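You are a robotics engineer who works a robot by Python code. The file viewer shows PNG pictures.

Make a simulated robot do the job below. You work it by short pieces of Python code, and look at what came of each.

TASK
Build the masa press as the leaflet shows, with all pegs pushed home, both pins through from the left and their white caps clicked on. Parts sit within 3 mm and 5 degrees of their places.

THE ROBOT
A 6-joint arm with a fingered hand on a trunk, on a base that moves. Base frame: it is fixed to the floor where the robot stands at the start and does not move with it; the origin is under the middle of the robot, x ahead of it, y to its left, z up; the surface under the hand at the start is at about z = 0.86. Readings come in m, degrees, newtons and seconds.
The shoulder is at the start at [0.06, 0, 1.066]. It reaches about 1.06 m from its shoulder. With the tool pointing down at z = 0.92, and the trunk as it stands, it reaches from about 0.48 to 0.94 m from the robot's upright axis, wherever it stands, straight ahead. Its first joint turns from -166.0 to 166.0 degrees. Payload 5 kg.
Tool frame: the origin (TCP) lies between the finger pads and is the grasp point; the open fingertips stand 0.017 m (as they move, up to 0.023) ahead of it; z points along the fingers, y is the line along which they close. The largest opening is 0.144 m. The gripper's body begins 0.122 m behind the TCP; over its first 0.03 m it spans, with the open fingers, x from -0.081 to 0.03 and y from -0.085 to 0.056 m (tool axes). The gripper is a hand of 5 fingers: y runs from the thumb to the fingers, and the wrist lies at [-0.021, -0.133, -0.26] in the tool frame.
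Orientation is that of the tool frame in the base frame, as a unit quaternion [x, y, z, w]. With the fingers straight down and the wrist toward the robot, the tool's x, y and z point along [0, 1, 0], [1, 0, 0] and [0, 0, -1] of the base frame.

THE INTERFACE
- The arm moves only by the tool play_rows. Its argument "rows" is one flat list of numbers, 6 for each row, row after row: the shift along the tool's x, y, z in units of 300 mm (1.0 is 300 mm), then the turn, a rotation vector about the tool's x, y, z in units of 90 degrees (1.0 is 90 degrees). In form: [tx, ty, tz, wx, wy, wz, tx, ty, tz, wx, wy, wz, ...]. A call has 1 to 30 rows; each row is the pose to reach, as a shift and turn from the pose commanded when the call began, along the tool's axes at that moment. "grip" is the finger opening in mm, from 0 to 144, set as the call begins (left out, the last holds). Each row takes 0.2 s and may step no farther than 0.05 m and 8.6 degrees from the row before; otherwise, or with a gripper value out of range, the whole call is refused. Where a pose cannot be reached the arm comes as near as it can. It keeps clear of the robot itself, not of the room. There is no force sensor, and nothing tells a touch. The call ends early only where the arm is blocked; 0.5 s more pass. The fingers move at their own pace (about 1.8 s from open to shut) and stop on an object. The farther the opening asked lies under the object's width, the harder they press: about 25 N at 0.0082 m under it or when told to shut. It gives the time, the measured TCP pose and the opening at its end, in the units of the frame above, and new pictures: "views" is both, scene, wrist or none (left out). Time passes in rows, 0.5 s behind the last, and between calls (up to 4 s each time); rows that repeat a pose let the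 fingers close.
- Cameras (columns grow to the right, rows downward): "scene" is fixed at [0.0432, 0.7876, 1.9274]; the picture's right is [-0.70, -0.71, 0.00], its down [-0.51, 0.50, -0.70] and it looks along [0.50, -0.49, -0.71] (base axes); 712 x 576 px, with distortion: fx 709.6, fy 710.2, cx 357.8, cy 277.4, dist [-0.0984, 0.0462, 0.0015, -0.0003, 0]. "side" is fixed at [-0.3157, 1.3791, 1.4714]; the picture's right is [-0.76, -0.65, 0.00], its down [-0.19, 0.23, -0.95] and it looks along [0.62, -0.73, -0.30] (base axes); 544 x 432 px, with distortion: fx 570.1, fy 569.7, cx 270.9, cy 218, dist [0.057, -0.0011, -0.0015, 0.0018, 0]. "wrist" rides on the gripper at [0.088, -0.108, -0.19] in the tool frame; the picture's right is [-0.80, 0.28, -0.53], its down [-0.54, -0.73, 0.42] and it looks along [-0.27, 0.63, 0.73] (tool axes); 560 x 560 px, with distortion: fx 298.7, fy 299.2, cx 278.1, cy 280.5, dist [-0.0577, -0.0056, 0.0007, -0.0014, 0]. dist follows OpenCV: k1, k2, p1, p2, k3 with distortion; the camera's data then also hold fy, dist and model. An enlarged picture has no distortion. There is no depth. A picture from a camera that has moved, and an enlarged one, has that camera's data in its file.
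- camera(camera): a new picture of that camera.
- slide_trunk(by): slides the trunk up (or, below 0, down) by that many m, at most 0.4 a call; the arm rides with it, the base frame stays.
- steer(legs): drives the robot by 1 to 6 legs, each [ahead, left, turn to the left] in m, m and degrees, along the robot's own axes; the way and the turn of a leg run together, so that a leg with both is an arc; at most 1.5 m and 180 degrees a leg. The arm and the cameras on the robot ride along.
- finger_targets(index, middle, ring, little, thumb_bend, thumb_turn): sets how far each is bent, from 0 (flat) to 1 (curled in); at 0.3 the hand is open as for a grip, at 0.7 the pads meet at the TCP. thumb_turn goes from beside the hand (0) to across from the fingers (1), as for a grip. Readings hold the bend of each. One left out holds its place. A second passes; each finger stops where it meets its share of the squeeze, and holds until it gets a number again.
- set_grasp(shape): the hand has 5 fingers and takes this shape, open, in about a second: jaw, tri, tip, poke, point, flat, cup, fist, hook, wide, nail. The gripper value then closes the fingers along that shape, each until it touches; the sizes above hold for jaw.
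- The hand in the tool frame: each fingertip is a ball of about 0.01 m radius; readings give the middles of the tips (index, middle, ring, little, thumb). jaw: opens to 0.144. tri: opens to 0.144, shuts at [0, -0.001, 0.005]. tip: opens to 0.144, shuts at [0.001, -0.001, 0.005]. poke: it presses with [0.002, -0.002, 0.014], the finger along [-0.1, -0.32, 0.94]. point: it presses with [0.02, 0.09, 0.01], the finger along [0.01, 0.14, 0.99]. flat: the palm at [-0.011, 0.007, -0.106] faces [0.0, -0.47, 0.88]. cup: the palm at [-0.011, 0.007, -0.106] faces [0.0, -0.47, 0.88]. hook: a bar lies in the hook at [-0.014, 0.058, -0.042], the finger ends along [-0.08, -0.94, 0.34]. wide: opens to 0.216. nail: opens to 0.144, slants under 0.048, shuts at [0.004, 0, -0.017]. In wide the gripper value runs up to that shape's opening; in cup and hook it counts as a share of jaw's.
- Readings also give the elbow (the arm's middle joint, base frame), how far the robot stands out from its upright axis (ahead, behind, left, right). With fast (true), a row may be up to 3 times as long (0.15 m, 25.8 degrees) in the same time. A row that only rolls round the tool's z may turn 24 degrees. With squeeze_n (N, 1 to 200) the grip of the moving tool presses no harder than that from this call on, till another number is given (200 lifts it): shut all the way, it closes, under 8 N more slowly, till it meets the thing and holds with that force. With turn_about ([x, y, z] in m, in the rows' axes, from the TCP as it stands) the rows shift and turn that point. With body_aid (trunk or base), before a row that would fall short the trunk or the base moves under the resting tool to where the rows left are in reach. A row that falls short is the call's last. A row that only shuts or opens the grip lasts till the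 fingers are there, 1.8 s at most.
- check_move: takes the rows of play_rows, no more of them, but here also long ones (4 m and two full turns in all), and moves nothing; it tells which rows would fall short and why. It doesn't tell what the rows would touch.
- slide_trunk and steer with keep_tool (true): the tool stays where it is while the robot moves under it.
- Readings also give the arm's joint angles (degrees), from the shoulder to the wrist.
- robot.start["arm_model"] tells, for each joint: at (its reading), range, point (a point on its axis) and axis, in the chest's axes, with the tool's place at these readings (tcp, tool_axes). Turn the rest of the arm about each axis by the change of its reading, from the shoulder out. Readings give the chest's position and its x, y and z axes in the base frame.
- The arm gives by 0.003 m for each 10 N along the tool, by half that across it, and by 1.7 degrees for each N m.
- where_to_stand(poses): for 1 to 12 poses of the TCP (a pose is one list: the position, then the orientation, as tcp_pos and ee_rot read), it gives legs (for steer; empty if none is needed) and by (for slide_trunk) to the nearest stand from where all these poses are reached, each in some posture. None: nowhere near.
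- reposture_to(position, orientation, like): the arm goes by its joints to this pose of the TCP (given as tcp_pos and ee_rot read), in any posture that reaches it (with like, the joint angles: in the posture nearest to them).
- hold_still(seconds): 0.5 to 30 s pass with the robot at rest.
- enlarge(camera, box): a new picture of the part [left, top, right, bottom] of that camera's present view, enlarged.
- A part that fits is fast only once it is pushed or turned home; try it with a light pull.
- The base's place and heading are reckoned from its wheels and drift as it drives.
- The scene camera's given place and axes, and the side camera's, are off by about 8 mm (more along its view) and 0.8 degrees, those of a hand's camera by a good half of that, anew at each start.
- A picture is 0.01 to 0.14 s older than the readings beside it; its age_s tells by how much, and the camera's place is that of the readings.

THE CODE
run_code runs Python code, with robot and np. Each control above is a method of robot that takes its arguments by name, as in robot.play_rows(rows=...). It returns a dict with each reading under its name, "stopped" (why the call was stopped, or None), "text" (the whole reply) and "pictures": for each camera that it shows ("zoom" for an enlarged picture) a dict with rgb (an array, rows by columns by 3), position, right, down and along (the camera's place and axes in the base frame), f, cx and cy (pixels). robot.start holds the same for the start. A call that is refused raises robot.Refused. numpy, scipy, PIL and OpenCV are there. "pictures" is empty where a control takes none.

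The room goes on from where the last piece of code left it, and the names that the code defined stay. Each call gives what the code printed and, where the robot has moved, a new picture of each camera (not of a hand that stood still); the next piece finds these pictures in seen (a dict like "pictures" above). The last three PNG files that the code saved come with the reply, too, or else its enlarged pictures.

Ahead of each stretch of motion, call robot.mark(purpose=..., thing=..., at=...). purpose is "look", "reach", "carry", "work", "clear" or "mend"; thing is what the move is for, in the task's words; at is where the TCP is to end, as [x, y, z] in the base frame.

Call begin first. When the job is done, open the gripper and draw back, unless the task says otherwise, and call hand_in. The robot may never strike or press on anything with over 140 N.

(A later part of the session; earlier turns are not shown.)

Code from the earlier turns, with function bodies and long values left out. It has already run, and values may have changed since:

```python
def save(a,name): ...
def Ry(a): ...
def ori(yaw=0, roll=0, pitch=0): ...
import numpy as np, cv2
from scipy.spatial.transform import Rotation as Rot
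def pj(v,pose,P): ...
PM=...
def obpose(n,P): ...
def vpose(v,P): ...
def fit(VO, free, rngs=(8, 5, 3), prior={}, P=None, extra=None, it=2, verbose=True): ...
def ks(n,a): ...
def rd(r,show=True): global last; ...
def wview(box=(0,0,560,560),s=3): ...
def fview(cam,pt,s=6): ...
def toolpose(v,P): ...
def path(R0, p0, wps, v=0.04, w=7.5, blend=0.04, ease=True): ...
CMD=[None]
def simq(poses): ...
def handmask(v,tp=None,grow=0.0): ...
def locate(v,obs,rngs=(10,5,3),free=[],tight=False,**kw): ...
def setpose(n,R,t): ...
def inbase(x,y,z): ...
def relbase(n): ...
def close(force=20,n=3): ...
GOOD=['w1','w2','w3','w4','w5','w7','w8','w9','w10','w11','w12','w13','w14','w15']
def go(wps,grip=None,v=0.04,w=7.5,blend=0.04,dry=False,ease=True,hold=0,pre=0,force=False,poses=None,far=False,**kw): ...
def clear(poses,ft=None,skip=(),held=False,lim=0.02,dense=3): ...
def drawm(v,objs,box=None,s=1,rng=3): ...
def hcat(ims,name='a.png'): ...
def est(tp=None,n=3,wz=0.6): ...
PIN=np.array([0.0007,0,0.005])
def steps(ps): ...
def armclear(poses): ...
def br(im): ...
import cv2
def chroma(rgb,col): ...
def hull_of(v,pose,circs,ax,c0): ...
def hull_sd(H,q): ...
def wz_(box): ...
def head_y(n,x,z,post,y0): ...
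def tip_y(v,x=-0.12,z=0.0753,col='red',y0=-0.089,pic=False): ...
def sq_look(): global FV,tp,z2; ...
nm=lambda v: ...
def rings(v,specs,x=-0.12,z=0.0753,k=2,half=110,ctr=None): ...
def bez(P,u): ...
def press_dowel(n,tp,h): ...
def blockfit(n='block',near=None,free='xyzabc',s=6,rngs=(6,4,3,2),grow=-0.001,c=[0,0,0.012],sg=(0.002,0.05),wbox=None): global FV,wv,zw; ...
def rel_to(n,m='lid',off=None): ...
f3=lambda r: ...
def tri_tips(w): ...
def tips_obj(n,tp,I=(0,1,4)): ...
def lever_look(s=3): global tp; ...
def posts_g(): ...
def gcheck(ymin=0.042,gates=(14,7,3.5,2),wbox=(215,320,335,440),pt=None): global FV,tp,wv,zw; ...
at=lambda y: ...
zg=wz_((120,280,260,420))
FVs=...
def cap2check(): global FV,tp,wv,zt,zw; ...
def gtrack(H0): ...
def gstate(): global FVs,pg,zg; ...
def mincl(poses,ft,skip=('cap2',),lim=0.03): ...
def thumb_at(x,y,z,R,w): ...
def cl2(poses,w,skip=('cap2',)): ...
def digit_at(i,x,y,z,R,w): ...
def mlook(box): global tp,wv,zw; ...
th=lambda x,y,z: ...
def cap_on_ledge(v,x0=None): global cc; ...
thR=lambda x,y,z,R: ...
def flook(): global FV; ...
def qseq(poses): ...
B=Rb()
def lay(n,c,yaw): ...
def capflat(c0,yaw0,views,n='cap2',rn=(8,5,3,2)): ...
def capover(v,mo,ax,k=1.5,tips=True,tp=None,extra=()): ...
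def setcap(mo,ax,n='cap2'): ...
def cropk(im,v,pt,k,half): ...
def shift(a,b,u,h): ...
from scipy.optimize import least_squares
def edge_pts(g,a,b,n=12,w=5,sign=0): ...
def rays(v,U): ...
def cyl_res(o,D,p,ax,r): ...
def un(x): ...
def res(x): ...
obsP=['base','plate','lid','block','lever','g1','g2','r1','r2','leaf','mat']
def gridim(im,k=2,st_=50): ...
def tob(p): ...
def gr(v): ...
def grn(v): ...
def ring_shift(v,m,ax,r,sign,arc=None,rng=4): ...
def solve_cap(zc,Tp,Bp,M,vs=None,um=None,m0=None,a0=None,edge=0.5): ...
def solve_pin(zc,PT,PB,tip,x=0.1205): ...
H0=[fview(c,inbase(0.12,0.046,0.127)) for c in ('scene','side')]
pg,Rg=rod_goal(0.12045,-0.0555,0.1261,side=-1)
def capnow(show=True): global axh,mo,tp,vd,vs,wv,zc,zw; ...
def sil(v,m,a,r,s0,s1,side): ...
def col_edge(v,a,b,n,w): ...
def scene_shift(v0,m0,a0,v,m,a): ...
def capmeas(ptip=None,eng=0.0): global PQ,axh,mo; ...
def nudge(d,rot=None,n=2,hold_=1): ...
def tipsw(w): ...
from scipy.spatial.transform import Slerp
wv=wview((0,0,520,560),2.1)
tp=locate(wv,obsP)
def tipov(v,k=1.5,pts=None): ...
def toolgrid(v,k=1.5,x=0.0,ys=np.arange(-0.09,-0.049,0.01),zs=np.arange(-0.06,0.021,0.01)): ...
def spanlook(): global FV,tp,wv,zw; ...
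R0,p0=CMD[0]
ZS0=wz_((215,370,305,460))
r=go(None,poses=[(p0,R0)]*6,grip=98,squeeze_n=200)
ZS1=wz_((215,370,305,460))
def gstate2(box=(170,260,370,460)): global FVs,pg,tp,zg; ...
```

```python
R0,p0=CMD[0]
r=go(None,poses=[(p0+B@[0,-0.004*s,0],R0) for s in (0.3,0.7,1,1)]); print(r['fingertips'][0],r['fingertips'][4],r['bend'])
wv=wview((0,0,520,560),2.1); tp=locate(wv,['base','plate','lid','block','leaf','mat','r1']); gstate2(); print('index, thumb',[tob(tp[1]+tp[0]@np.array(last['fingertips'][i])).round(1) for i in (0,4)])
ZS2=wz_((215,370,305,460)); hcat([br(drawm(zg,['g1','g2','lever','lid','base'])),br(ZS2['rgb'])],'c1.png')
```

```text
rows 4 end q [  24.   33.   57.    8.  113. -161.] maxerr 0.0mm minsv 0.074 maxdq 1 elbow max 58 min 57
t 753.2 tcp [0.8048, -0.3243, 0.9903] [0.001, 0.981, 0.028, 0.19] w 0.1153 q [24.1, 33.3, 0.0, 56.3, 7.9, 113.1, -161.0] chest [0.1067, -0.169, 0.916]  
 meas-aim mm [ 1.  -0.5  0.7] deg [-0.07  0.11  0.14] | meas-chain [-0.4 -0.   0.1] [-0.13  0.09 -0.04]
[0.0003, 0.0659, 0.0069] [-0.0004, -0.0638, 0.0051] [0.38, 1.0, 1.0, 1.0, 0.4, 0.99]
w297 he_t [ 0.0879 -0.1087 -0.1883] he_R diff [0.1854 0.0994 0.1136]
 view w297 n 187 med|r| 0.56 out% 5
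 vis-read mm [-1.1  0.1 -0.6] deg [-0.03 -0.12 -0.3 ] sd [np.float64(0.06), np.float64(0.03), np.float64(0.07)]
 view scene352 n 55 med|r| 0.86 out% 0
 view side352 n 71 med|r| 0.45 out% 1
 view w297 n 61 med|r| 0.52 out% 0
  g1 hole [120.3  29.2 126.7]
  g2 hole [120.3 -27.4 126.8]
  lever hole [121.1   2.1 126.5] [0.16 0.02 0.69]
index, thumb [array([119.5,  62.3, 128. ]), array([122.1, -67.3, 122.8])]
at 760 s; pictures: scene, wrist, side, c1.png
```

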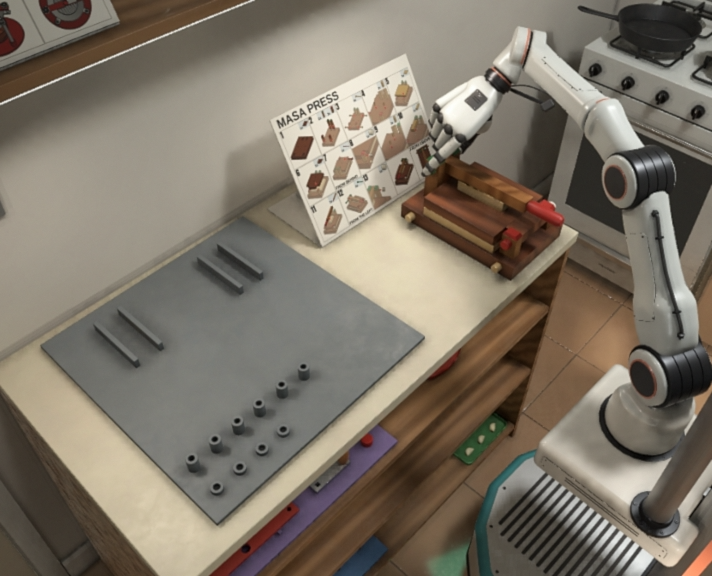

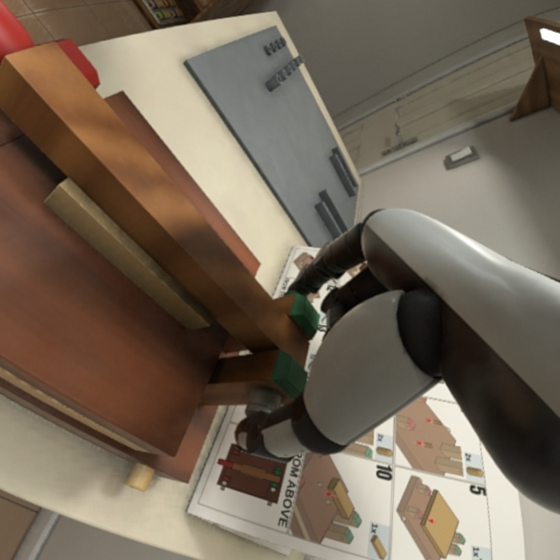

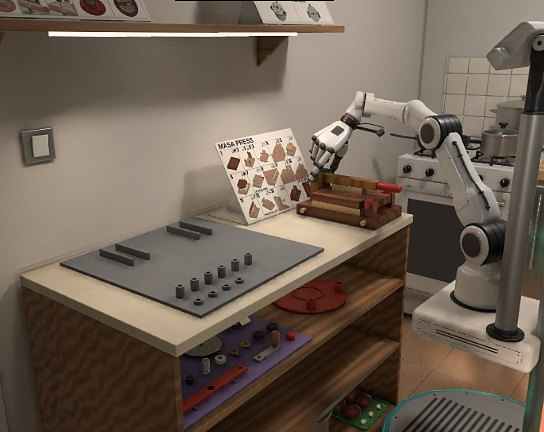

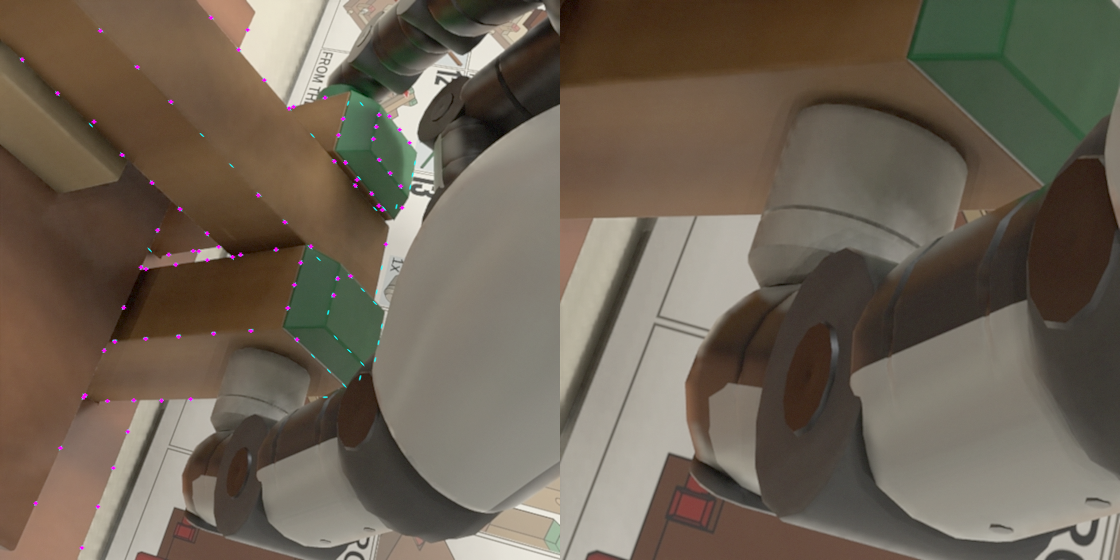

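```python
R0,p0=CMD[0]
robot.mark(purpose='clear',thing='green pin and white cap',at=[float(x) for x in p0-R0[:,2]*0.05])
ps=[(p0,R0)]*1+[(p0-R0[:,2]*h+B@[0,0.002*min(1,h/0.004),0],R0) for h in (0.002,0.010,0.025,0.042,0.052)]
r=go(None,poses=ps,grip=134,squeeze_n=200); print(r['fingertips'][0],r['fingertips'][4])
H1=gtrack(H0)
wv=wview((0,0,520,560),2.1); tp=locate(wv,['base','plate','lid','block','leaf','mat','r1']); GOOD.append(wv['id']); gstate2((130,260,330,460))
zc=wz_((170,380,260,470)); hcat([br(drawm(zg,['g1','g2','lever','lid','base'])),br(zc['rgb'])],'c1.png')
```

```text
rows 6 end q [  25.   31.   54.    5.  120. -162.] maxerr 0.0mm minsv 0.069 maxdq 2 elbow max 57 min 54
t 762.5 tcp [0.7863, -0.3259, 1.0379] [0.003, 0.981, 0.028, 0.191] w 0.1346 q [25.1, 31.1, 0.0, 53.0, 4.6, 119.9, -161.5] chest [0.1066, -0.169, 0.916]  
 meas-aim mm [ 2.1 -1.2  0.2] deg [-0.02  0.01 -0.09] | meas-chain [ 0.6 -0.7 -0.4] [-0.08 -0.01 -0.26]
[-0.0002, 0.0751, 0.0065] [0.0, -0.0777, 0.0042]
   scene head dy (-0.71, 0.97) g1 dy (5.56, 0.59) g2 dy (-6.4, 0.55)
   side head dy (-1.1, 0.94) g1 dy (-1.05, 0.96) g2 dy (0.76, 0.96)
w298 he_t [ 0.0876 -0.1087 -0.1888] he_R diff [ 0.1224  0.2427 -0.0119]
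 view w298 n 204 med|r| 0.63 out% 3
 vis-read mm [-2.2 -0.1 -0.3] deg [-0.09 -0.05 -0.13] sd [np.float64(0.1), np.float64(0.04), np.float64(0.07)]
 view scene353 n 67 med|r| 0.59 out% 0
 view side353 n 96 med|r| 0.38 out% 1
 view w298 n 90 med|r| 0.36 out% 3
  g1 hole [120.3  28.2 126.8]
  g2 hole [120.4 -28.2 126.8]
  lever hole [121.    1.2 126.5] [0.16 0.06 0.3 ]
at 763 s; pictures: scene, wrist, side, c1.png
```

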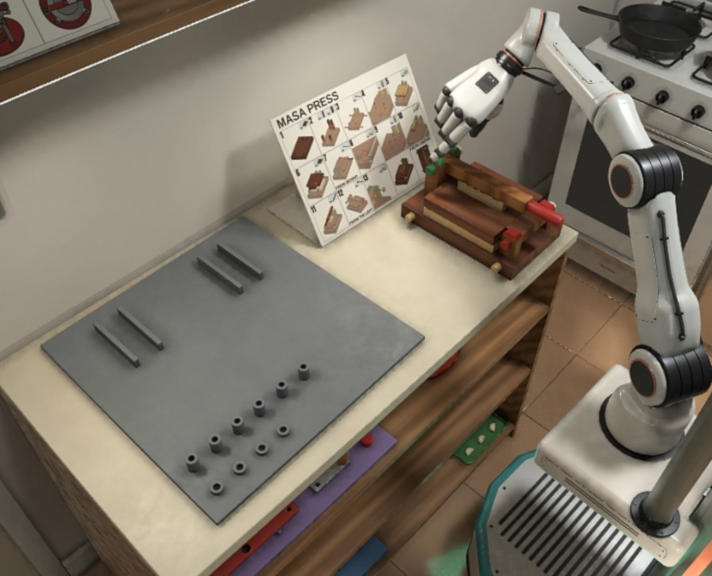

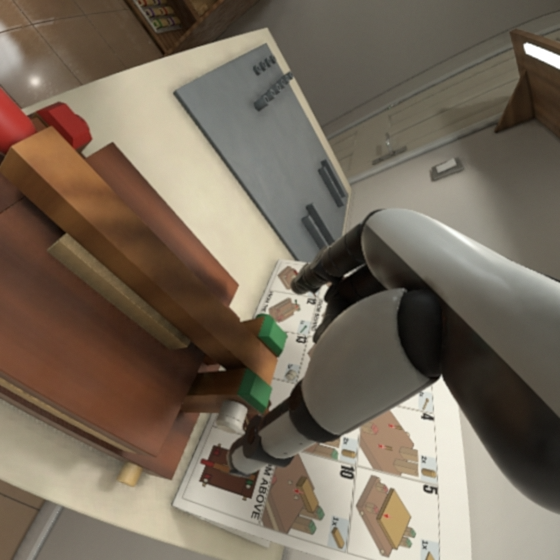

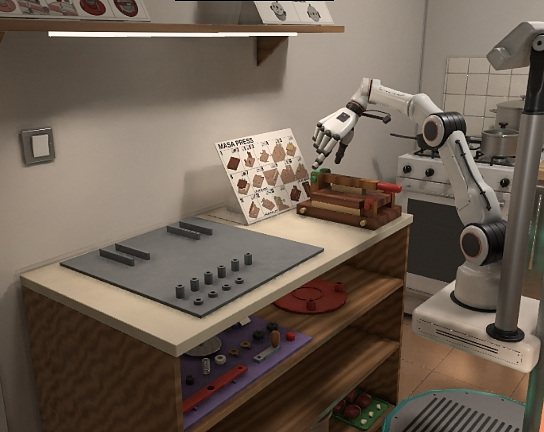

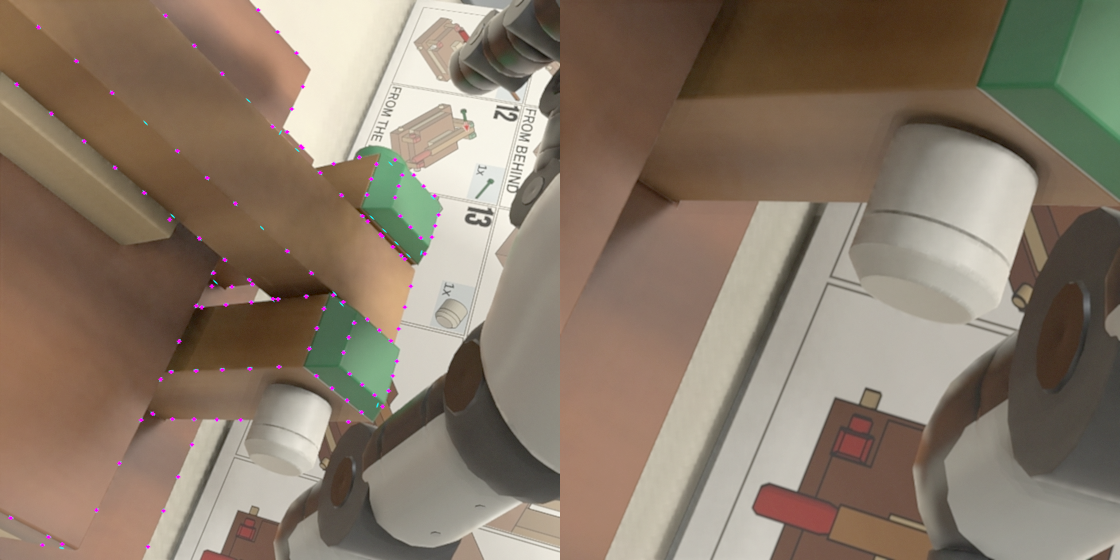

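```python
def groove_y(v,y0,x=0.1204,z=0.1258,r=0.011):
    gg=cv2.GaussianBlur(gr(v),(0,0),1.0); pose=vpose(v,PM); o=pose[1]; d=B.T@(o-inbase(x,y0,z)); a0=np.arctan2(d[2],d[0]); th=a0+np.radians(np.linspace(-55,55,40)); out=[]
    s=lambda y:(lambda U:cv2.remap(gg,U[:,:1].astype(np.float32).copy(),U[:,1:].astype(np.float32).copy(),cv2.INTER_CUBIC)[:,0])(pj(v,pose,np.array([inbase(x+r*np.cos(a),y,z+r*np.sin(a)) for a in th]))[0])
    for y in y0+np.arange(-0.003,0.003,0.00005): out.append((np.median((s(y-0.0005)+s(y+0.0005))/2-s(y)),y))
    sc,y=max(out); return round(y*1000,2),round(float(sc),1)
print('groove now',groove_y(zc,-0.054)); print('before squeeze',groove_y(ZS0,-0.053),'squeezed',groove_y(ZS1,-0.051),groove_y(ZS2,-0.053))
head_y('gpin',0.1205,0.1268,'g1',0.053)
hcat([rings(zc,[(-0.0412,0.011),(-0.054,0.011),(-0.0608,0.008)],x=0.1204,z=0.1258,k=2,half=170,ctr=-0.05)],'c1.png')
```

```text
groove now (np.float64(-53.85), 48.8)
before squeeze (np.float64(-52.85), 25.9) squeezed (np.float64(-49.9), 28.4) (np.float64(-52.4), 22.4)
 view scene353 n 30 med|r| 0.63 out% 0
 view side353 n 33 med|r| 0.24 out% 0
 post [119.9  27.8  10. ]
   scene head top 54.2 gap 0.6 0.267
   side head top 54.2 gap 0.6 0.259
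at 763 s; pictures: b.png, c1.png
```

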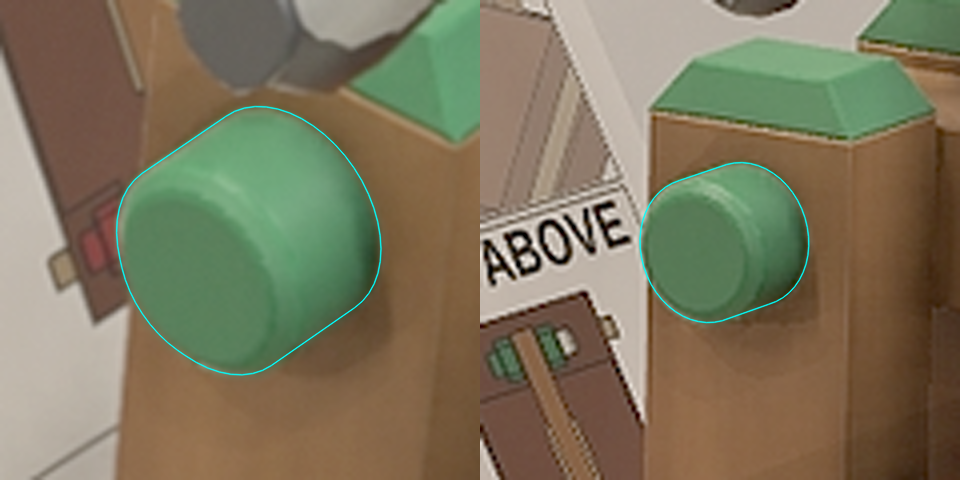

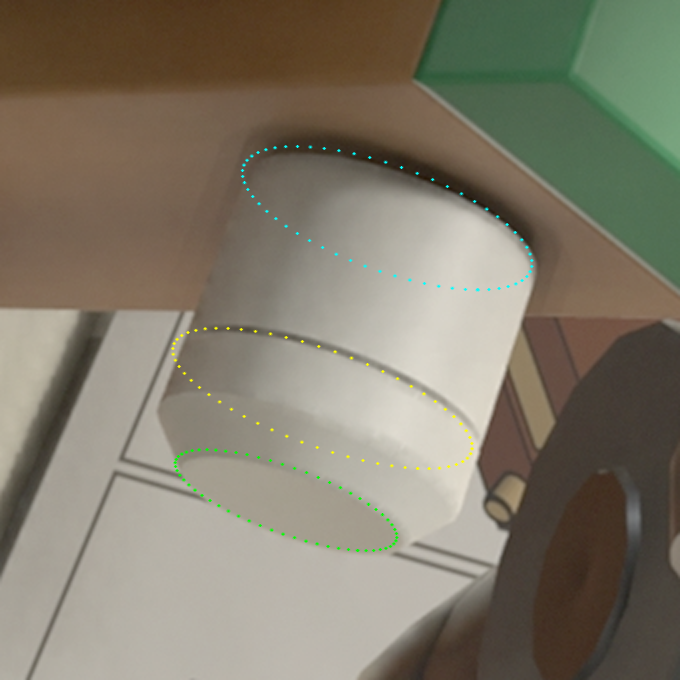

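```python
setcap(inbase(0.1204,-0.0412,0.1258),-B[:,1]); Rp,_=obpose('gpin',PM); setpose('gpin',Rp,inbase(0.1205,0.0542,0.1260))
CMD[0]=est(tp); R0,p0=CMD[0]
Rk=B@Ry(-40)@ori(0,20); Pk=inbase(0.1204,-0.0545,0.1258); pk=Pk-Rk@(PIN+[0,-0.002,0.001]); SL=Slerp([0,1],Rot.from_matrix([R0,Rk]))
w=[(inbase(0.10,-0.03,0.19),SL(0.3).as_matrix()),(inbase(0.092,-0.068,0.178),SL(0.85).as_matrix()),(pk-Rk[:,2]*0.035+B@[0,-0.002,0],Rk),(pk-Rk[:,2]*0.012+B@[0,0.002,0],Rk)]
ps=path(R0,p0,w,0.03,7.6,0.015); print(len(ps),steps(ps),simq(ps)[0],armclear(ps))
for i,pr in enumerate(ps):
    wd=max(0.036,0.134-0.06*(0.2*(i))); c_=clear([pr],ft=tipsw(wd),lim=0.012)
    if c_: print(i,round(wd*1000),c_)
print(clear([(pk,Rk)],ft=tipsw(0.036),lim=0.012))
```

```text
est-vis mm [0.1 0.7 0. ] deg [0.07 0.05 0.09]
15 (array([ 3.,  6.,  7.,  7.,  6.,  6.,  6.,  6.,  6.,  6.,  6.,  8., 12., 17., 11.]), array([2.8, 6. , 7. , 7. , 7. , 7. , 7. , 7. , 7. , 7. , 7. , 7. , 6.9, 2.7, 0. ])) rows 15 end q [  36.   11.  107.   80.   64. -119.] maxerr 0.0mm minsv 0.071 maxdq 7 elbow max 107 min 55 {}
14 36 [(7.6, 'cap2', 'thumbtip', 0), (9.6, 'g2', 'thumbtip', 0)]
[(5.2, 'g2', 'thumbtip', 0), (5.4, 'cap2', 'thumbtip', 0), (10.4, 'lid', 'thumbtip', 0)]
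at 763 s; pictures: none, as the robot has not moved
```

```python
robot.mark(purpose='reach',thing='white cap on the green pin (light pull)',at=[float(x) for x in pk])
r=go(None,poses=ps,grip=36,squeeze_n=200)
wv=wview((0,0,520,560),2.1); tp=locate(wv,obsP); GOOD.append(wv['id']); zc=wz_((200,300,320,420))
print('index, thumb',[tob(tp[1]+tp[0]@np.array(last['fingertips'][i])).round(1) for i in (0,4)],'pinch',tob(tp[1]+tp[0]@PIN).round(1),groove_y(zc,-0.054)); save(cv2.resize(br(zc['rgb']),None,fx=1.4,fy=1.4),'c1.png')
```

```text
rows 15 end q [  36.   11.  107.   80.   64. -119.] maxerr 0.0mm minsv 0.071 maxdq 7 elbow max 107 min 55
t 765.9 tcp [0.7964, -0.378, 0.9987] [0.617, 0.691, 0.354, 0.127] w 0.0356 q [35.8, 11.2, 0.0, 107.3, 80.7, 63.4, -119.4] chest [0.1063, -0.169, 0.916]  
 meas-aim mm [0.8 1.5 0. ] deg [ 0.04 -0.24  0.04] | meas-chain [-0.8  1.4 -0.7] [ 0.1   0.04 -0.1 ]
w299 he_t [ 0.0861 -0.1074 -0.1881] he_R diff [0.0293 0.2294 0.0554]
 view w299 n 184 med|r| 0.43 out% 3
 vis-read mm [-1.  -0.3 -0.1] deg [-0.01  0.07 -0.11] sd [np.float64(0.15), np.float64(0.04), np.float64(0.06)]
index, thumb [array([134.7, -56. , 153.9]), array([ 90.7, -56.6, 118.6])] pinch [113.9 -55.8 136.4] (np.float64(-53.85), 37.7)
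at 766 s; pictures: scene, wrist, side, c1.png
```

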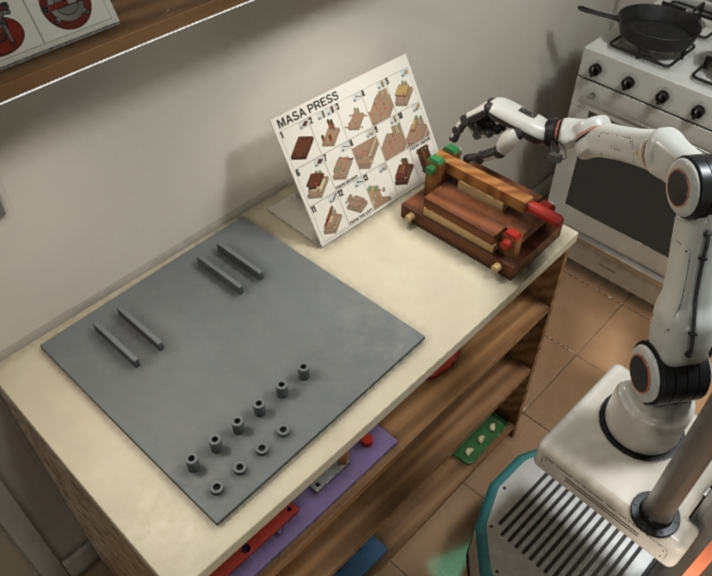

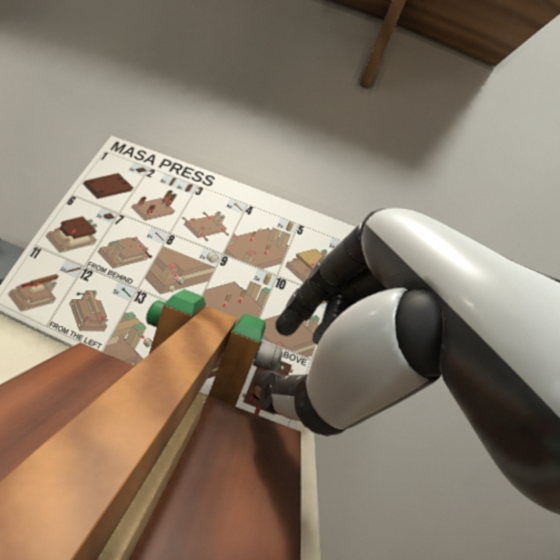

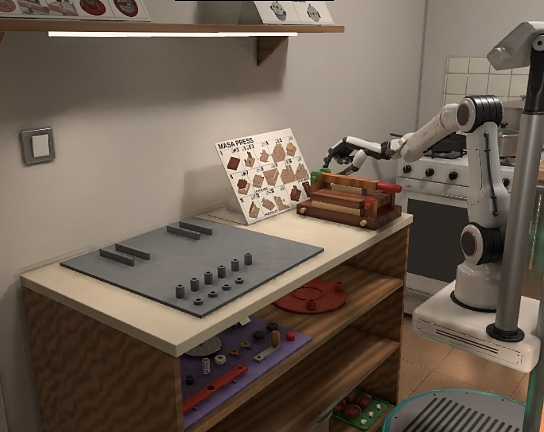

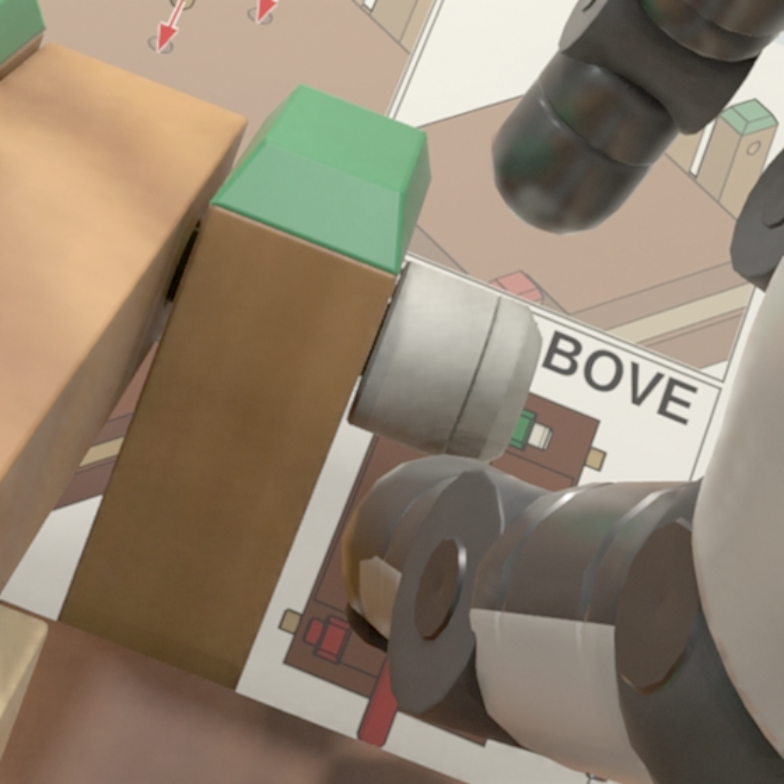

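```python
CMD[0]=est(tp); R0,p0=CMD[0]
Pk=inbase(0.1204,-0.0538,0.1258); pk=Pk-R0@(PIN+[0,-0.002,0.0015])
r=go(None,poses=[(p0+(pk-p0)*s,R0) for s in (0.4,0.8,1)]); r=close(12,2)
obsQ=['base','plate','lid','block','r1','r2','leaf','mat']
def pullstate():
    global wv,tp,zc
    wv=wview((0,0,520,560),2.1); tp=locate(wv,obsQ); zc=wz_((200,300,320,420)); print(' pinch',tob(tp[1]+tp[0]@PIN).round(1),'groove',groove_y(zc,-0.055)); gtrack(H0); return zc
za=pullstate()
robot.mark(purpose='work',thing='light pull on the white cap of the green pin',at=[float(x) for x in pk+B@[0,-0.0035,0]])
r=go(None,poses=[(pk+B@[0,-0.0035*s,0],R0) for s in (0.35,0.75,1,1)]); zb=pullstate(); hcat([br(za['rgb']),br(zb['rgb'])],'c1.png')
```

```text
est-vis mm [ 0.4 -0.2  0.2] deg [-0.02 -0.02  0.05]
rows 3 end q [  35.   12.  107.   82.   63. -121.] maxerr 0.0mm minsv 0.104 maxdq 1 elbow max 107 min 107
t 766.8 tcp [0.8033, -0.3768, 0.9902] [0.617, 0.691, 0.354, 0.127] w 0.0356 q [35.2, 12.5, 0.0, 107.1, 81.9, 63.0, -120.7] chest [0.1063, -0.1691, 0.916]  
 meas-aim mm [ 0.8  0.2 -0.2] deg [ 0.03 -0.05  0.06] | meas-chain [-0.6  1.  -0.7] [ 0.09  0.03 -0.1 ]
rows 2 end q [  35.   12.  107.   82.   63. -121.] maxerr 0.0mm minsv 0.104 maxdq 0 elbow max 107 min 107
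t 768.7 tcp [0.8031, -0.3768, 0.9906] [0.617, 0.691, 0.354, 0.127] w 0.0207 q [35.2, 12.4, 0.0, 107.1, 81.9, 63.0, -120.7] chest [0.1062, -0.169, 0.916]  
 meas-aim mm [0.6 0.2 0.2] deg [ 0.03 -0.05  0.06] | meas-chain [-0.8  0.9 -0.2] [ 0.09  0.04 -0.1 ]
 tips [0.001, 0.017, 0.0044] [-0.0001, -0.0191, 0.0047]
w300 he_t [ 0.0864 -0.1091 -0.1888] he_R diff [-0.0451  0.1393  0.0196]
 view w300 n 77 med|r| 0.34 out% 0
 vis-read mm [-1.5 -0.5 -0.4] deg [-0.14 -0.   -0.12] sd [np.float64(0.19), np.float64(0.06), np.float64(0.08)]
 pinch [120.1 -54.7 127.9] groove (np.float64(-53.8), 25.7)
   scene head dy (-0.74, 0.91) g1 dy (-0.45, 1.0) g2 dy (3.47, 0.47)
   side head dy (-1.58, 0.86) g1 dy (-0.97, 1.0) g2 dy (13.92, 0.91)
rows 4 end q [  36.   13.  107.   81.   63. -121.] maxerr 0.0mm minsv 0.104 maxdq 0 elbow max 107 min 107
t 769.7 tcp [0.8026, -0.3805, 0.9903] [0.617, 0.691, 0.354, 0.127] w 0.0202 q [35.5, 12.7, 0.0, 106.6, 81.5, 63.3, -120.6] chest [0.1062, -0.1689, 0.916]  
 meas-aim mm [ 0.2 -0.1 -0.1] deg [ 0.03 -0.05  0.06] | meas-chain [-1.2  0.7 -0.3] [ 0.09  0.03 -0.1 ]
w301 he_t [ 0.0869 -0.108  -0.189 ] he_R diff [ 0.0488  0.1285 -0.0977]
 view w301 n 77 med|r| 0.37 out% 0
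 vis-read mm [-1.   0.2  0.1] deg [-0.11 -0.01 -0.07] sd [np.float64(0.2), np.float64(0.06), np.float64(0.09)]
 pinch [120.2 -57.7 128.2] groove (np.float64(-56.5), 30.8)
   scene head dy (-3.42, 0.89) g1 dy (-3.95, 0.99) g2 dy (0.34, 0.46)
   side head dy (-4.2, 0.86) g1 dy (-3.79, 0.99) g2 dy (11.14, 0.91)
at 770 s; pictures: scene, wrist, side, c1.png
```

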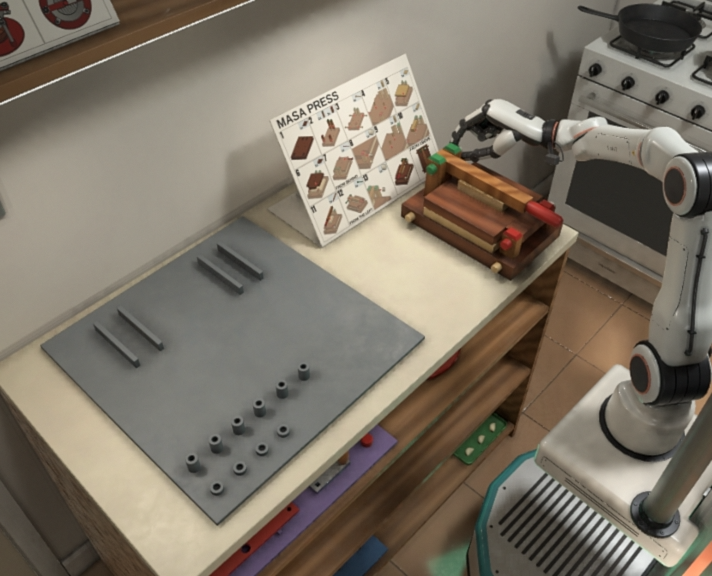

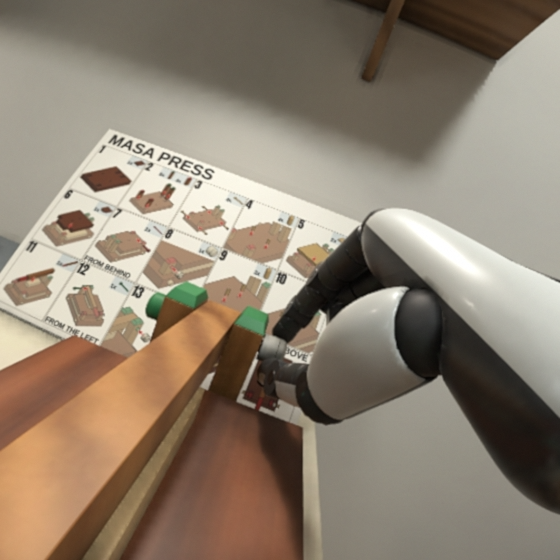

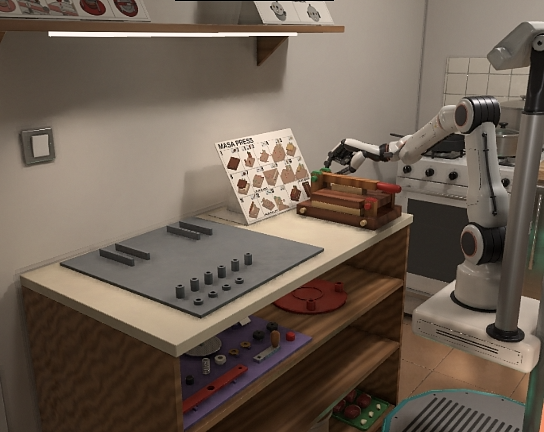

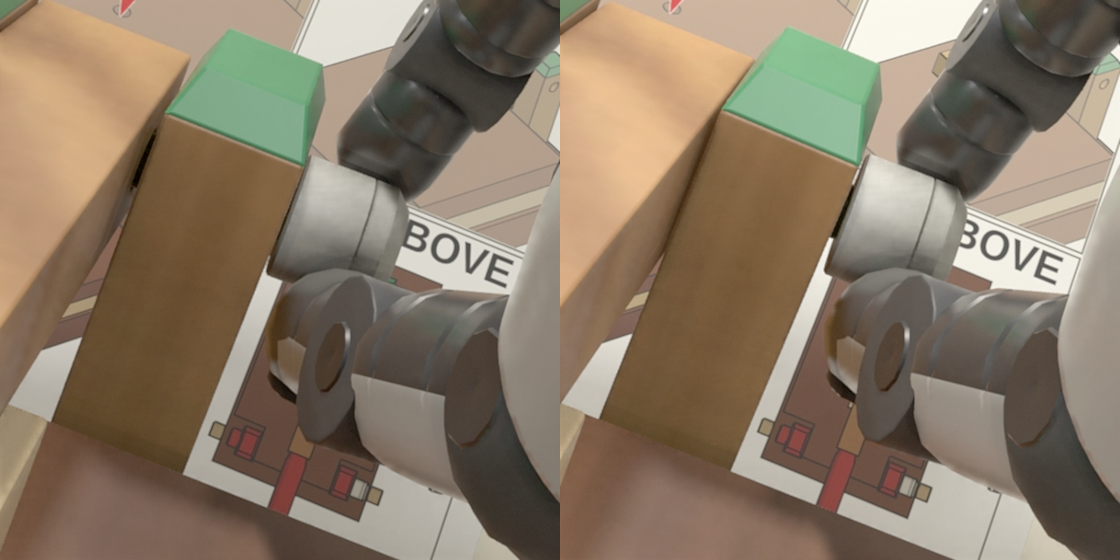

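```python
r=go(None,poses=[(pk+B@[0,-0.0035-0.0017*s,0],R0) for s in (0.5,1,1)]); zb2=pullstate(); hcat([br(zb['rgb']),br(zb2['rgb'])],'c1.png')
```

```text
rows 3 end q [  36.   13.  107.   81.   63. -120.] maxerr 0.0mm minsv 0.105 maxdq 0 elbow max 107 min 107
t 770.4 tcp [0.803, -0.3808, 0.99] [0.616, 0.692, 0.354, 0.127] w 0.0202 q [35.6, 12.9, 0.0, 106.4, 81.3, 63.5, -120.5] chest [0.1062, -0.1687, 0.916]  
 meas-aim mm [ 0.5  1.4 -0.4] deg [-0.02 -0.08  0.21] | meas-chain [-0.9  2.1 -0.6] [0.04 0.01 0.04]
w302 he_t [ 0.0873 -0.1085 -0.189 ] he_R diff [0.0662 0.1884 0.1403]
 view w302 n 77 med|r| 0.37 out% 1
 vis-read mm [-1.1 -0.4  0.2] deg [-0.06  0.04 -0.15] sd [np.float64(0.19), np.float64(0.06), np.float64(0.09)]
 pinch [120.5 -58.5 128. ] groove (np.float64(-56.65), 28.3)
   scene head dy (-3.59, 0.88) g1 dy (-4.12, 0.99) g2 dy (0.09, 0.46)
   side head dy (-4.52, 0.87) g1 dy (-3.79, 0.99) g2 dy (10.89, 0.92)
at 770 s; pictures: scene, wrist, side, c1.png
```

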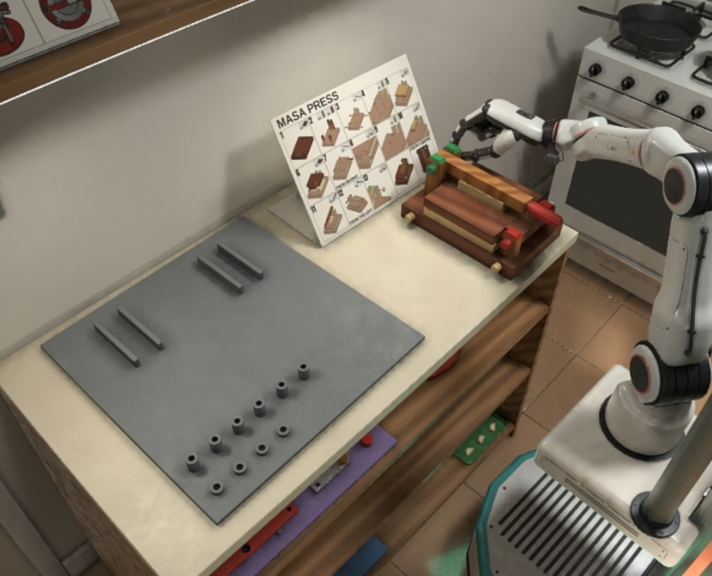

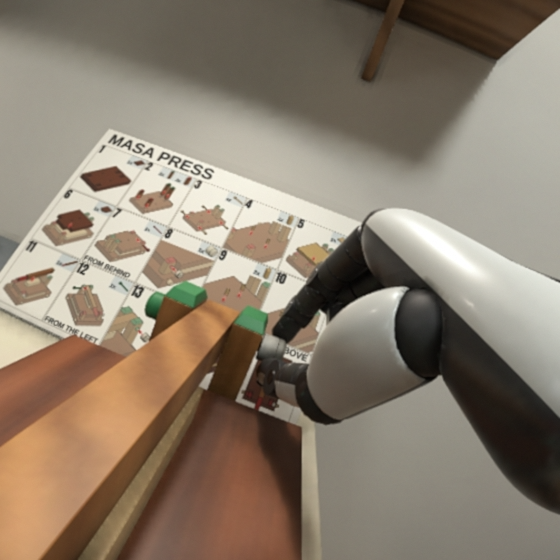

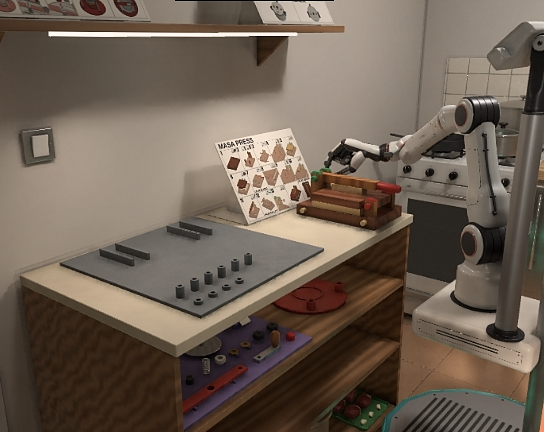

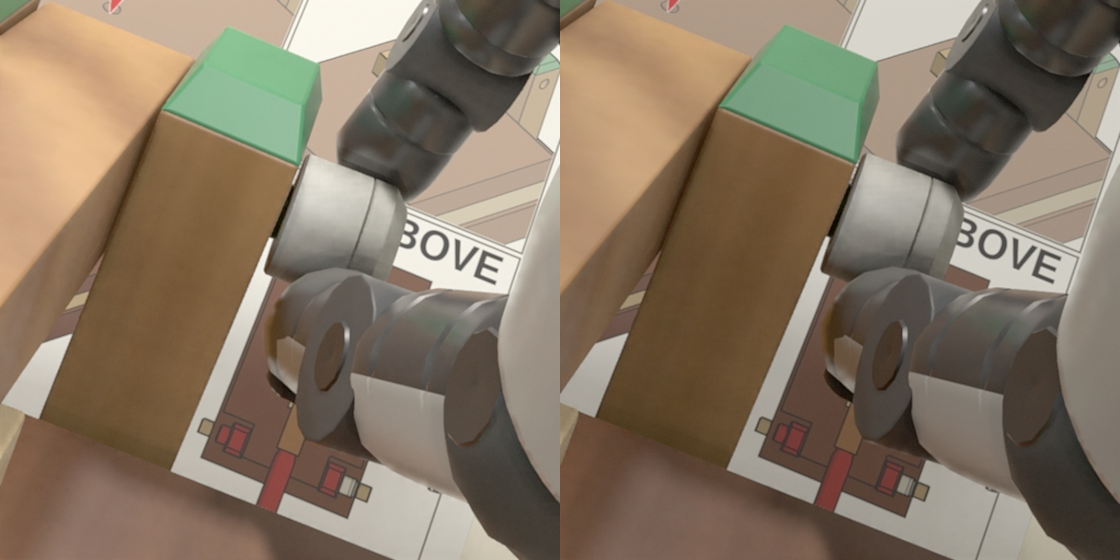

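```python
robot.mark(purpose='work',thing='ease the green pin and lever back to the middle',at=[float(x) for x in pk])
r=go(None,poses=[(pk+B@[0,y,0],R0) for y in (-0.003,0.0,0.0022,0.0026,0.0026,0.0012,0.0004)]); zb3=pullstate()
robot.mark(purpose='clear',thing='white cap on the green pin',at=[float(x) for x in pk-R0[:,2]*0.06])
R0,p0=CMD[0]
ps=[(p0,R0)]*2+[(p0-R0[:,2]*h+B@[0,-0.1*h,0],R0) for h in (0.004,0.015,0.032,0.05,0.06)]
r=go(None,poses=ps,grip=40,squeeze_n=200)
wv=wview((0,0,520,560),2.1); tp=locate(wv,obsQ); GOOD.append(wv['id']); gstate2((110,260,310,460)); zc=wz_((170,300,270,400)); print(groove_y(zc,-0.054)); head_y('gpin',0.1205,0.1268,'g1',0.053)
hcat([br(drawm(zg,['g1','g2','lever','lid','base'])),br(zc['rgb'])],'c1.png')
```

```text
rows 7 end q [  35.   12.  107.   82.   63. -121.] maxerr 0.0mm minsv 0.104 maxdq 1 elbow max 108 min 107
t 772.1 tcp [0.8036, -0.3777, 0.9912] [0.616, 0.692, 0.354, 0.127] w 0.0202 q [35.1, 12.4, 0.0, 107.0, 81.8, 62.9, -120.5] chest [0.1062, -0.169, 0.916]  
 meas-aim mm [ 1.2 -1.1  0.8] deg [-0.02 -0.08  0.21] | meas-chain [-0.1 -0.4  0.6] [0.05 0.01 0.04]
w303 he_t [ 0.0887 -0.1087 -0.1889] he_R diff [-0.0681  0.0515  0.1724]
 view w303 n 75 med|r| 0.31 out% 1
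 vis-read mm [-1.5  0.9 -0. ] deg [-0.06  0.04 -0.25] sd [np.float64(0.2), np.float64(0.06), np.float64(0.09)]
 pinch [120.7 -54.2 128.9] groove (np.float64(-53.35), 18.4)
   scene head dy (-0.13, 0.92) g1 dy (-0.07, 1.0) g2 dy (3.79, 0.48)
   side head dy (-0.95, 0.87) g1 dy (0.0, 1.0) g2 dy (15.61, 0.9)
rows 7 end q [  40.    8.  106.   74.   68. -115.] maxerr 0.0mm minsv 0.104 maxdq 2 elbow max 107 min 106
t 774.8 tcp [0.7662, -0.4019, 1.033] [0.616, 0.692, 0.354, 0.127] w 0.0422 q [40.2, 8.2, 0.0, 105.9, 74.1, 67.7, -115.1] chest [0.1061, -0.169, 0.916]  
 meas-aim mm [ 0.5  0.5 -0.5] deg [-0.02 -0.08  0.21] | meas-chain [-0.7  1.2 -0.6] [0.05 0.02 0.05]
w304 he_t [ 0.0877 -0.1076 -0.1902] he_R diff [-0.0957  0.0487  0.1592]
 view w304 n 93 med|r| 0.29 out% 1
 vis-read mm [-0.9 -0.3  1.1] deg [-0.07  0.   -0.31] sd [np.float64(0.14), np.float64(0.07), np.float64(0.12)]
 view scene360 n 101 med|r| 0.53 out% 1
 view side360 n 99 med|r| 0.33 out% 1
 view w304 n 98 med|r| 0.29 out% 3
  g1 hole [120.3  28.8 126.8]
  g2 hole [120.8 -27.7 126.8]
  lever hole [121.    1.2 126.6] [0.16 0.02 0.33]
(np.float64(-53.15), 47.9)
 view scene360 n 33 med|r| 0.57 out% 0
 view side360 n 32 med|r| 0.31 out% 0
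 post [120.4  27.8  10. ]
   scene head top 54.0 gap 0.4 0.193
   side head top 53.2 gap -0.4 0.243
at 775 s; pictures: scene, wrist, side, b.png, c1.png
```

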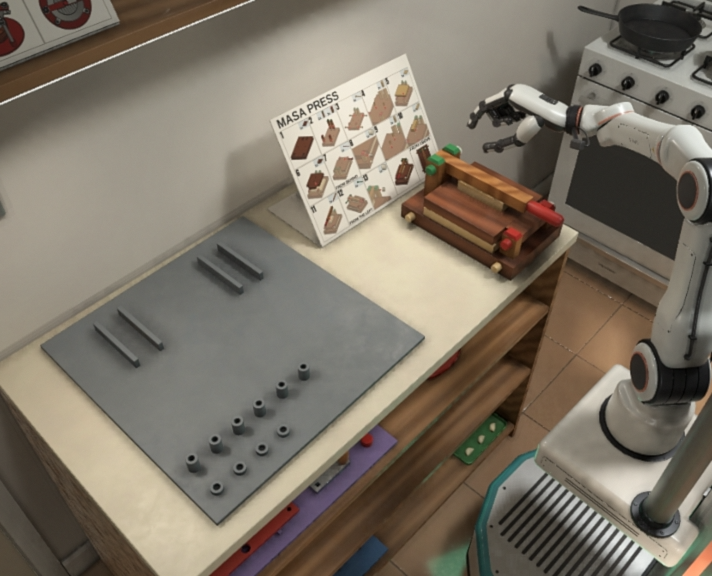

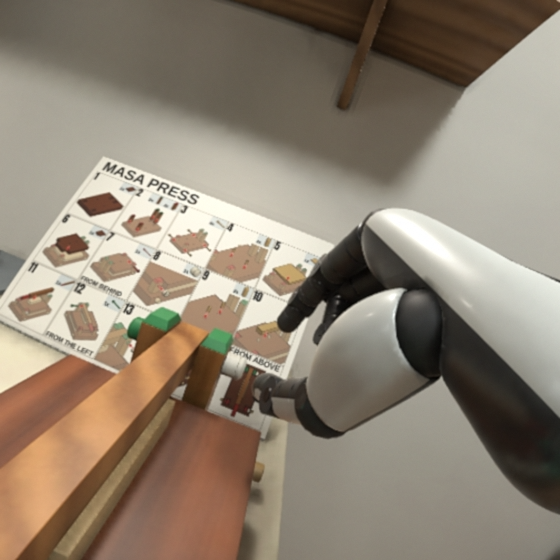

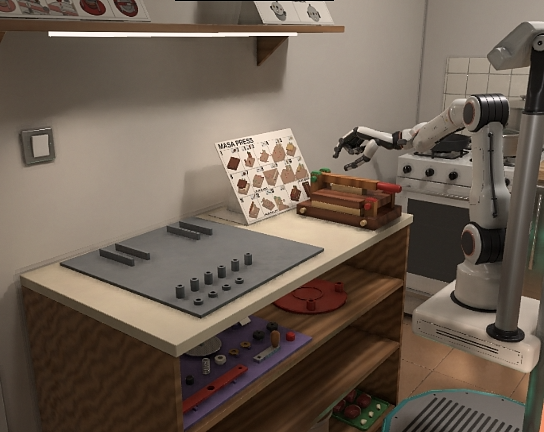

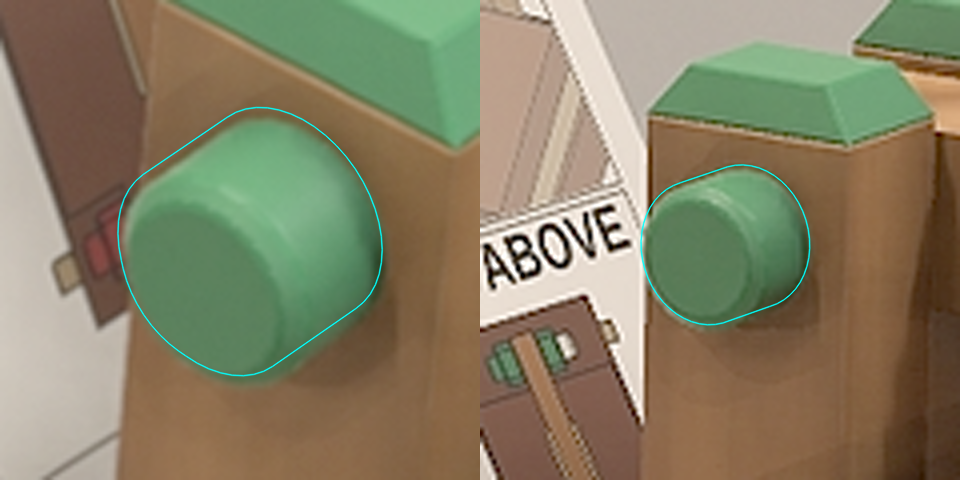

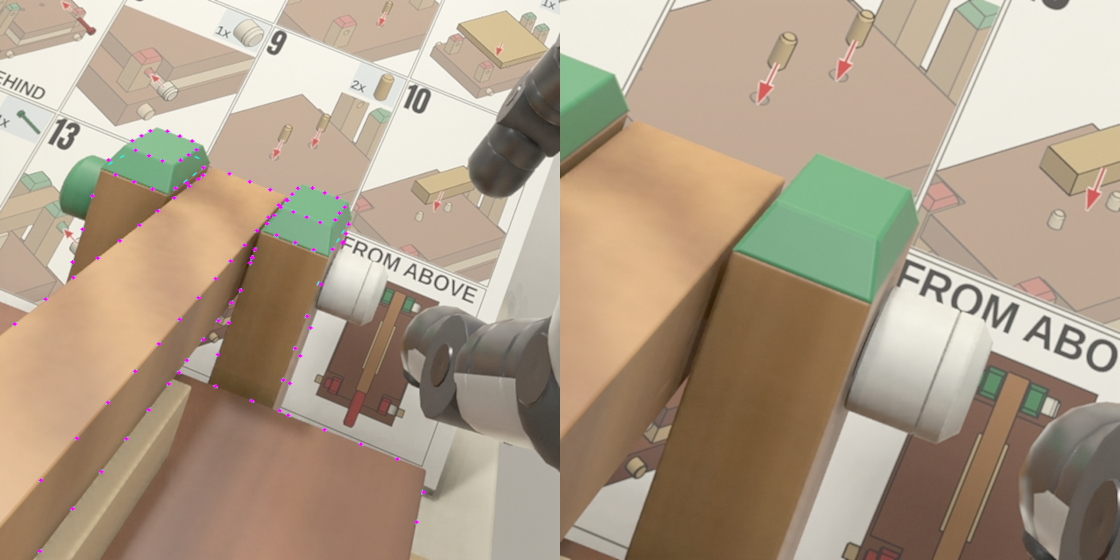

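```python
def disc_fit(views,c0,ax,prof,colfn,rng=0.002,st_=0.0004):
    # search head position (3D) by silhouette contrast
    best=None; CS=[colfn(v) for v in views]
    def score(c):
        s=0
        for v,C_ in zip(views,CS):
            H=hull_of(v,vpose(v,PM),prof,ax,c); d=np.roll(H,-1,0)-H; P=np.vstack([H+d*t for t in (0,.5)]); nn=hull_sd(H,P+(P-H.mean(0))*0.02)[1]
            g=lambda X:cv2.remap(C_,X[:,:1].astype(np.float32).copy(),X[:,1:].astype(np.float32).copy(),cv2.INTER_LINEAR)[:,0]; s+=(g(P-1.2*nn)-g(P+1.2*nn)).mean()
        return s
    from scipy.optimize import minimize
    rs=[minimize(lambda x:-score(c0+B@x/1000),x0,method='Nelder-Mead',options=dict(xatol=0.02,fatol=1e-5,initial_simplex=np.vstack([x0,x0+0.8*np.eye(3)]))) for x0 in (np.zeros(3),np.array([0,0.5,-1.]))]
    r_=min(rs,key=lambda r:r.fun); return c0+B@r_.x/1000,-r_.fun
hr,hh=PM['pnHr'],PM['pnHh']; prof=[(-hh,hr),(-0.0015,hr),(0,hr-0.0015)]
Hn=[fview(c,inbase(0.12,0.046,0.127)) for c in ('scene','side')]
for V in (H0,Hn):
    c_,s_=disc_fit(V,inbase(0.1205,0.0545,0.126),B[:,1],prof,lambda v:chroma(v['rgb'],'green')); print(tob(c_).round(2),round(s_,3))
hcat([np.vstack([cropk(cv2.resize(br(V[i]['rgb']),None,fx=2,fy=2,interpolation=cv2.INTER_CUBIC),V[i],inbase(0.12,0.02,0.13),2,240) for i in (0,1)]) for V in (H0,Hn)],'c2.png')
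m_=inbase(0.1205,-0.0405,0.126); a_=-B[:,1]; o,_=rays(zc,[(0,0)])
Tp=col_edge(zc,*sil(zc,m_,a_,0.011,0.002,0.0155,1),16,14); Bp=col_edge(zc,*sil(zc,m_,a_,0.011,0.002,0.0155,-1),16,14); _,DT=rays(zc,Tp); _,DB=rays(zc,Bp)
def rs_(q):
    a=B@np.array([0,-1,q[1]]); a/=np.linalg.norm(a); m=inbase(0.1205,-0.0405,q[0]); return np.r_[cyl_res(o,DT,m,a,q[2]),cyl_res(o,DB,m,a,q[2])]*1e4
s=least_squares(rs_,[0.126,0,0.011],x_scale=[1e-3,1e-2,1e-3]); print('cap z, slope, r',s.x.round(5),s.fun.round(1))
sv_={k:PM[k] for k in ks('g1','xyzabc')+ks('g2','xyzabc')}
fit([(v,['g1','g2']) for v in FVs+[zg]],ks('g1','xyzab')+ks('g2','xyzab'),rngs=(4,3,2),prior={k:(sv_[k],0.001 if k[-1] in 'xyz' else 0.02) for k in sv_}); posts_g(); print(relbase('g1')[1],relbase('g2')[1]); PM.update(sv_)
```

```text
[120.94  54.62 126.42] 0.506
[119.27  54.84 126.39] 0.525
cap z, slope, r [ 0.1265 -0.0032  0.0109] [-0.2  0.   0.2 -0.2  0.   0.2]
 view scene360 n 58 med|r| 0.48 out% 0
 view side360 n 54 med|r| 0.29 out% 0
 view w304 n 59 med|r| 0.46 out% 5
  g1 hole [120.3  28.7 126.9]
  g2 hole [120.7 -27.7 126.9]
  lever hole [121.    1.2 126.6] [0.16 0.02 0.33]
[0.1207 0.0276 0.0101] [ 0.1203 -0.0284  0.0101]
at 775 s; pictures: c2.png
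```

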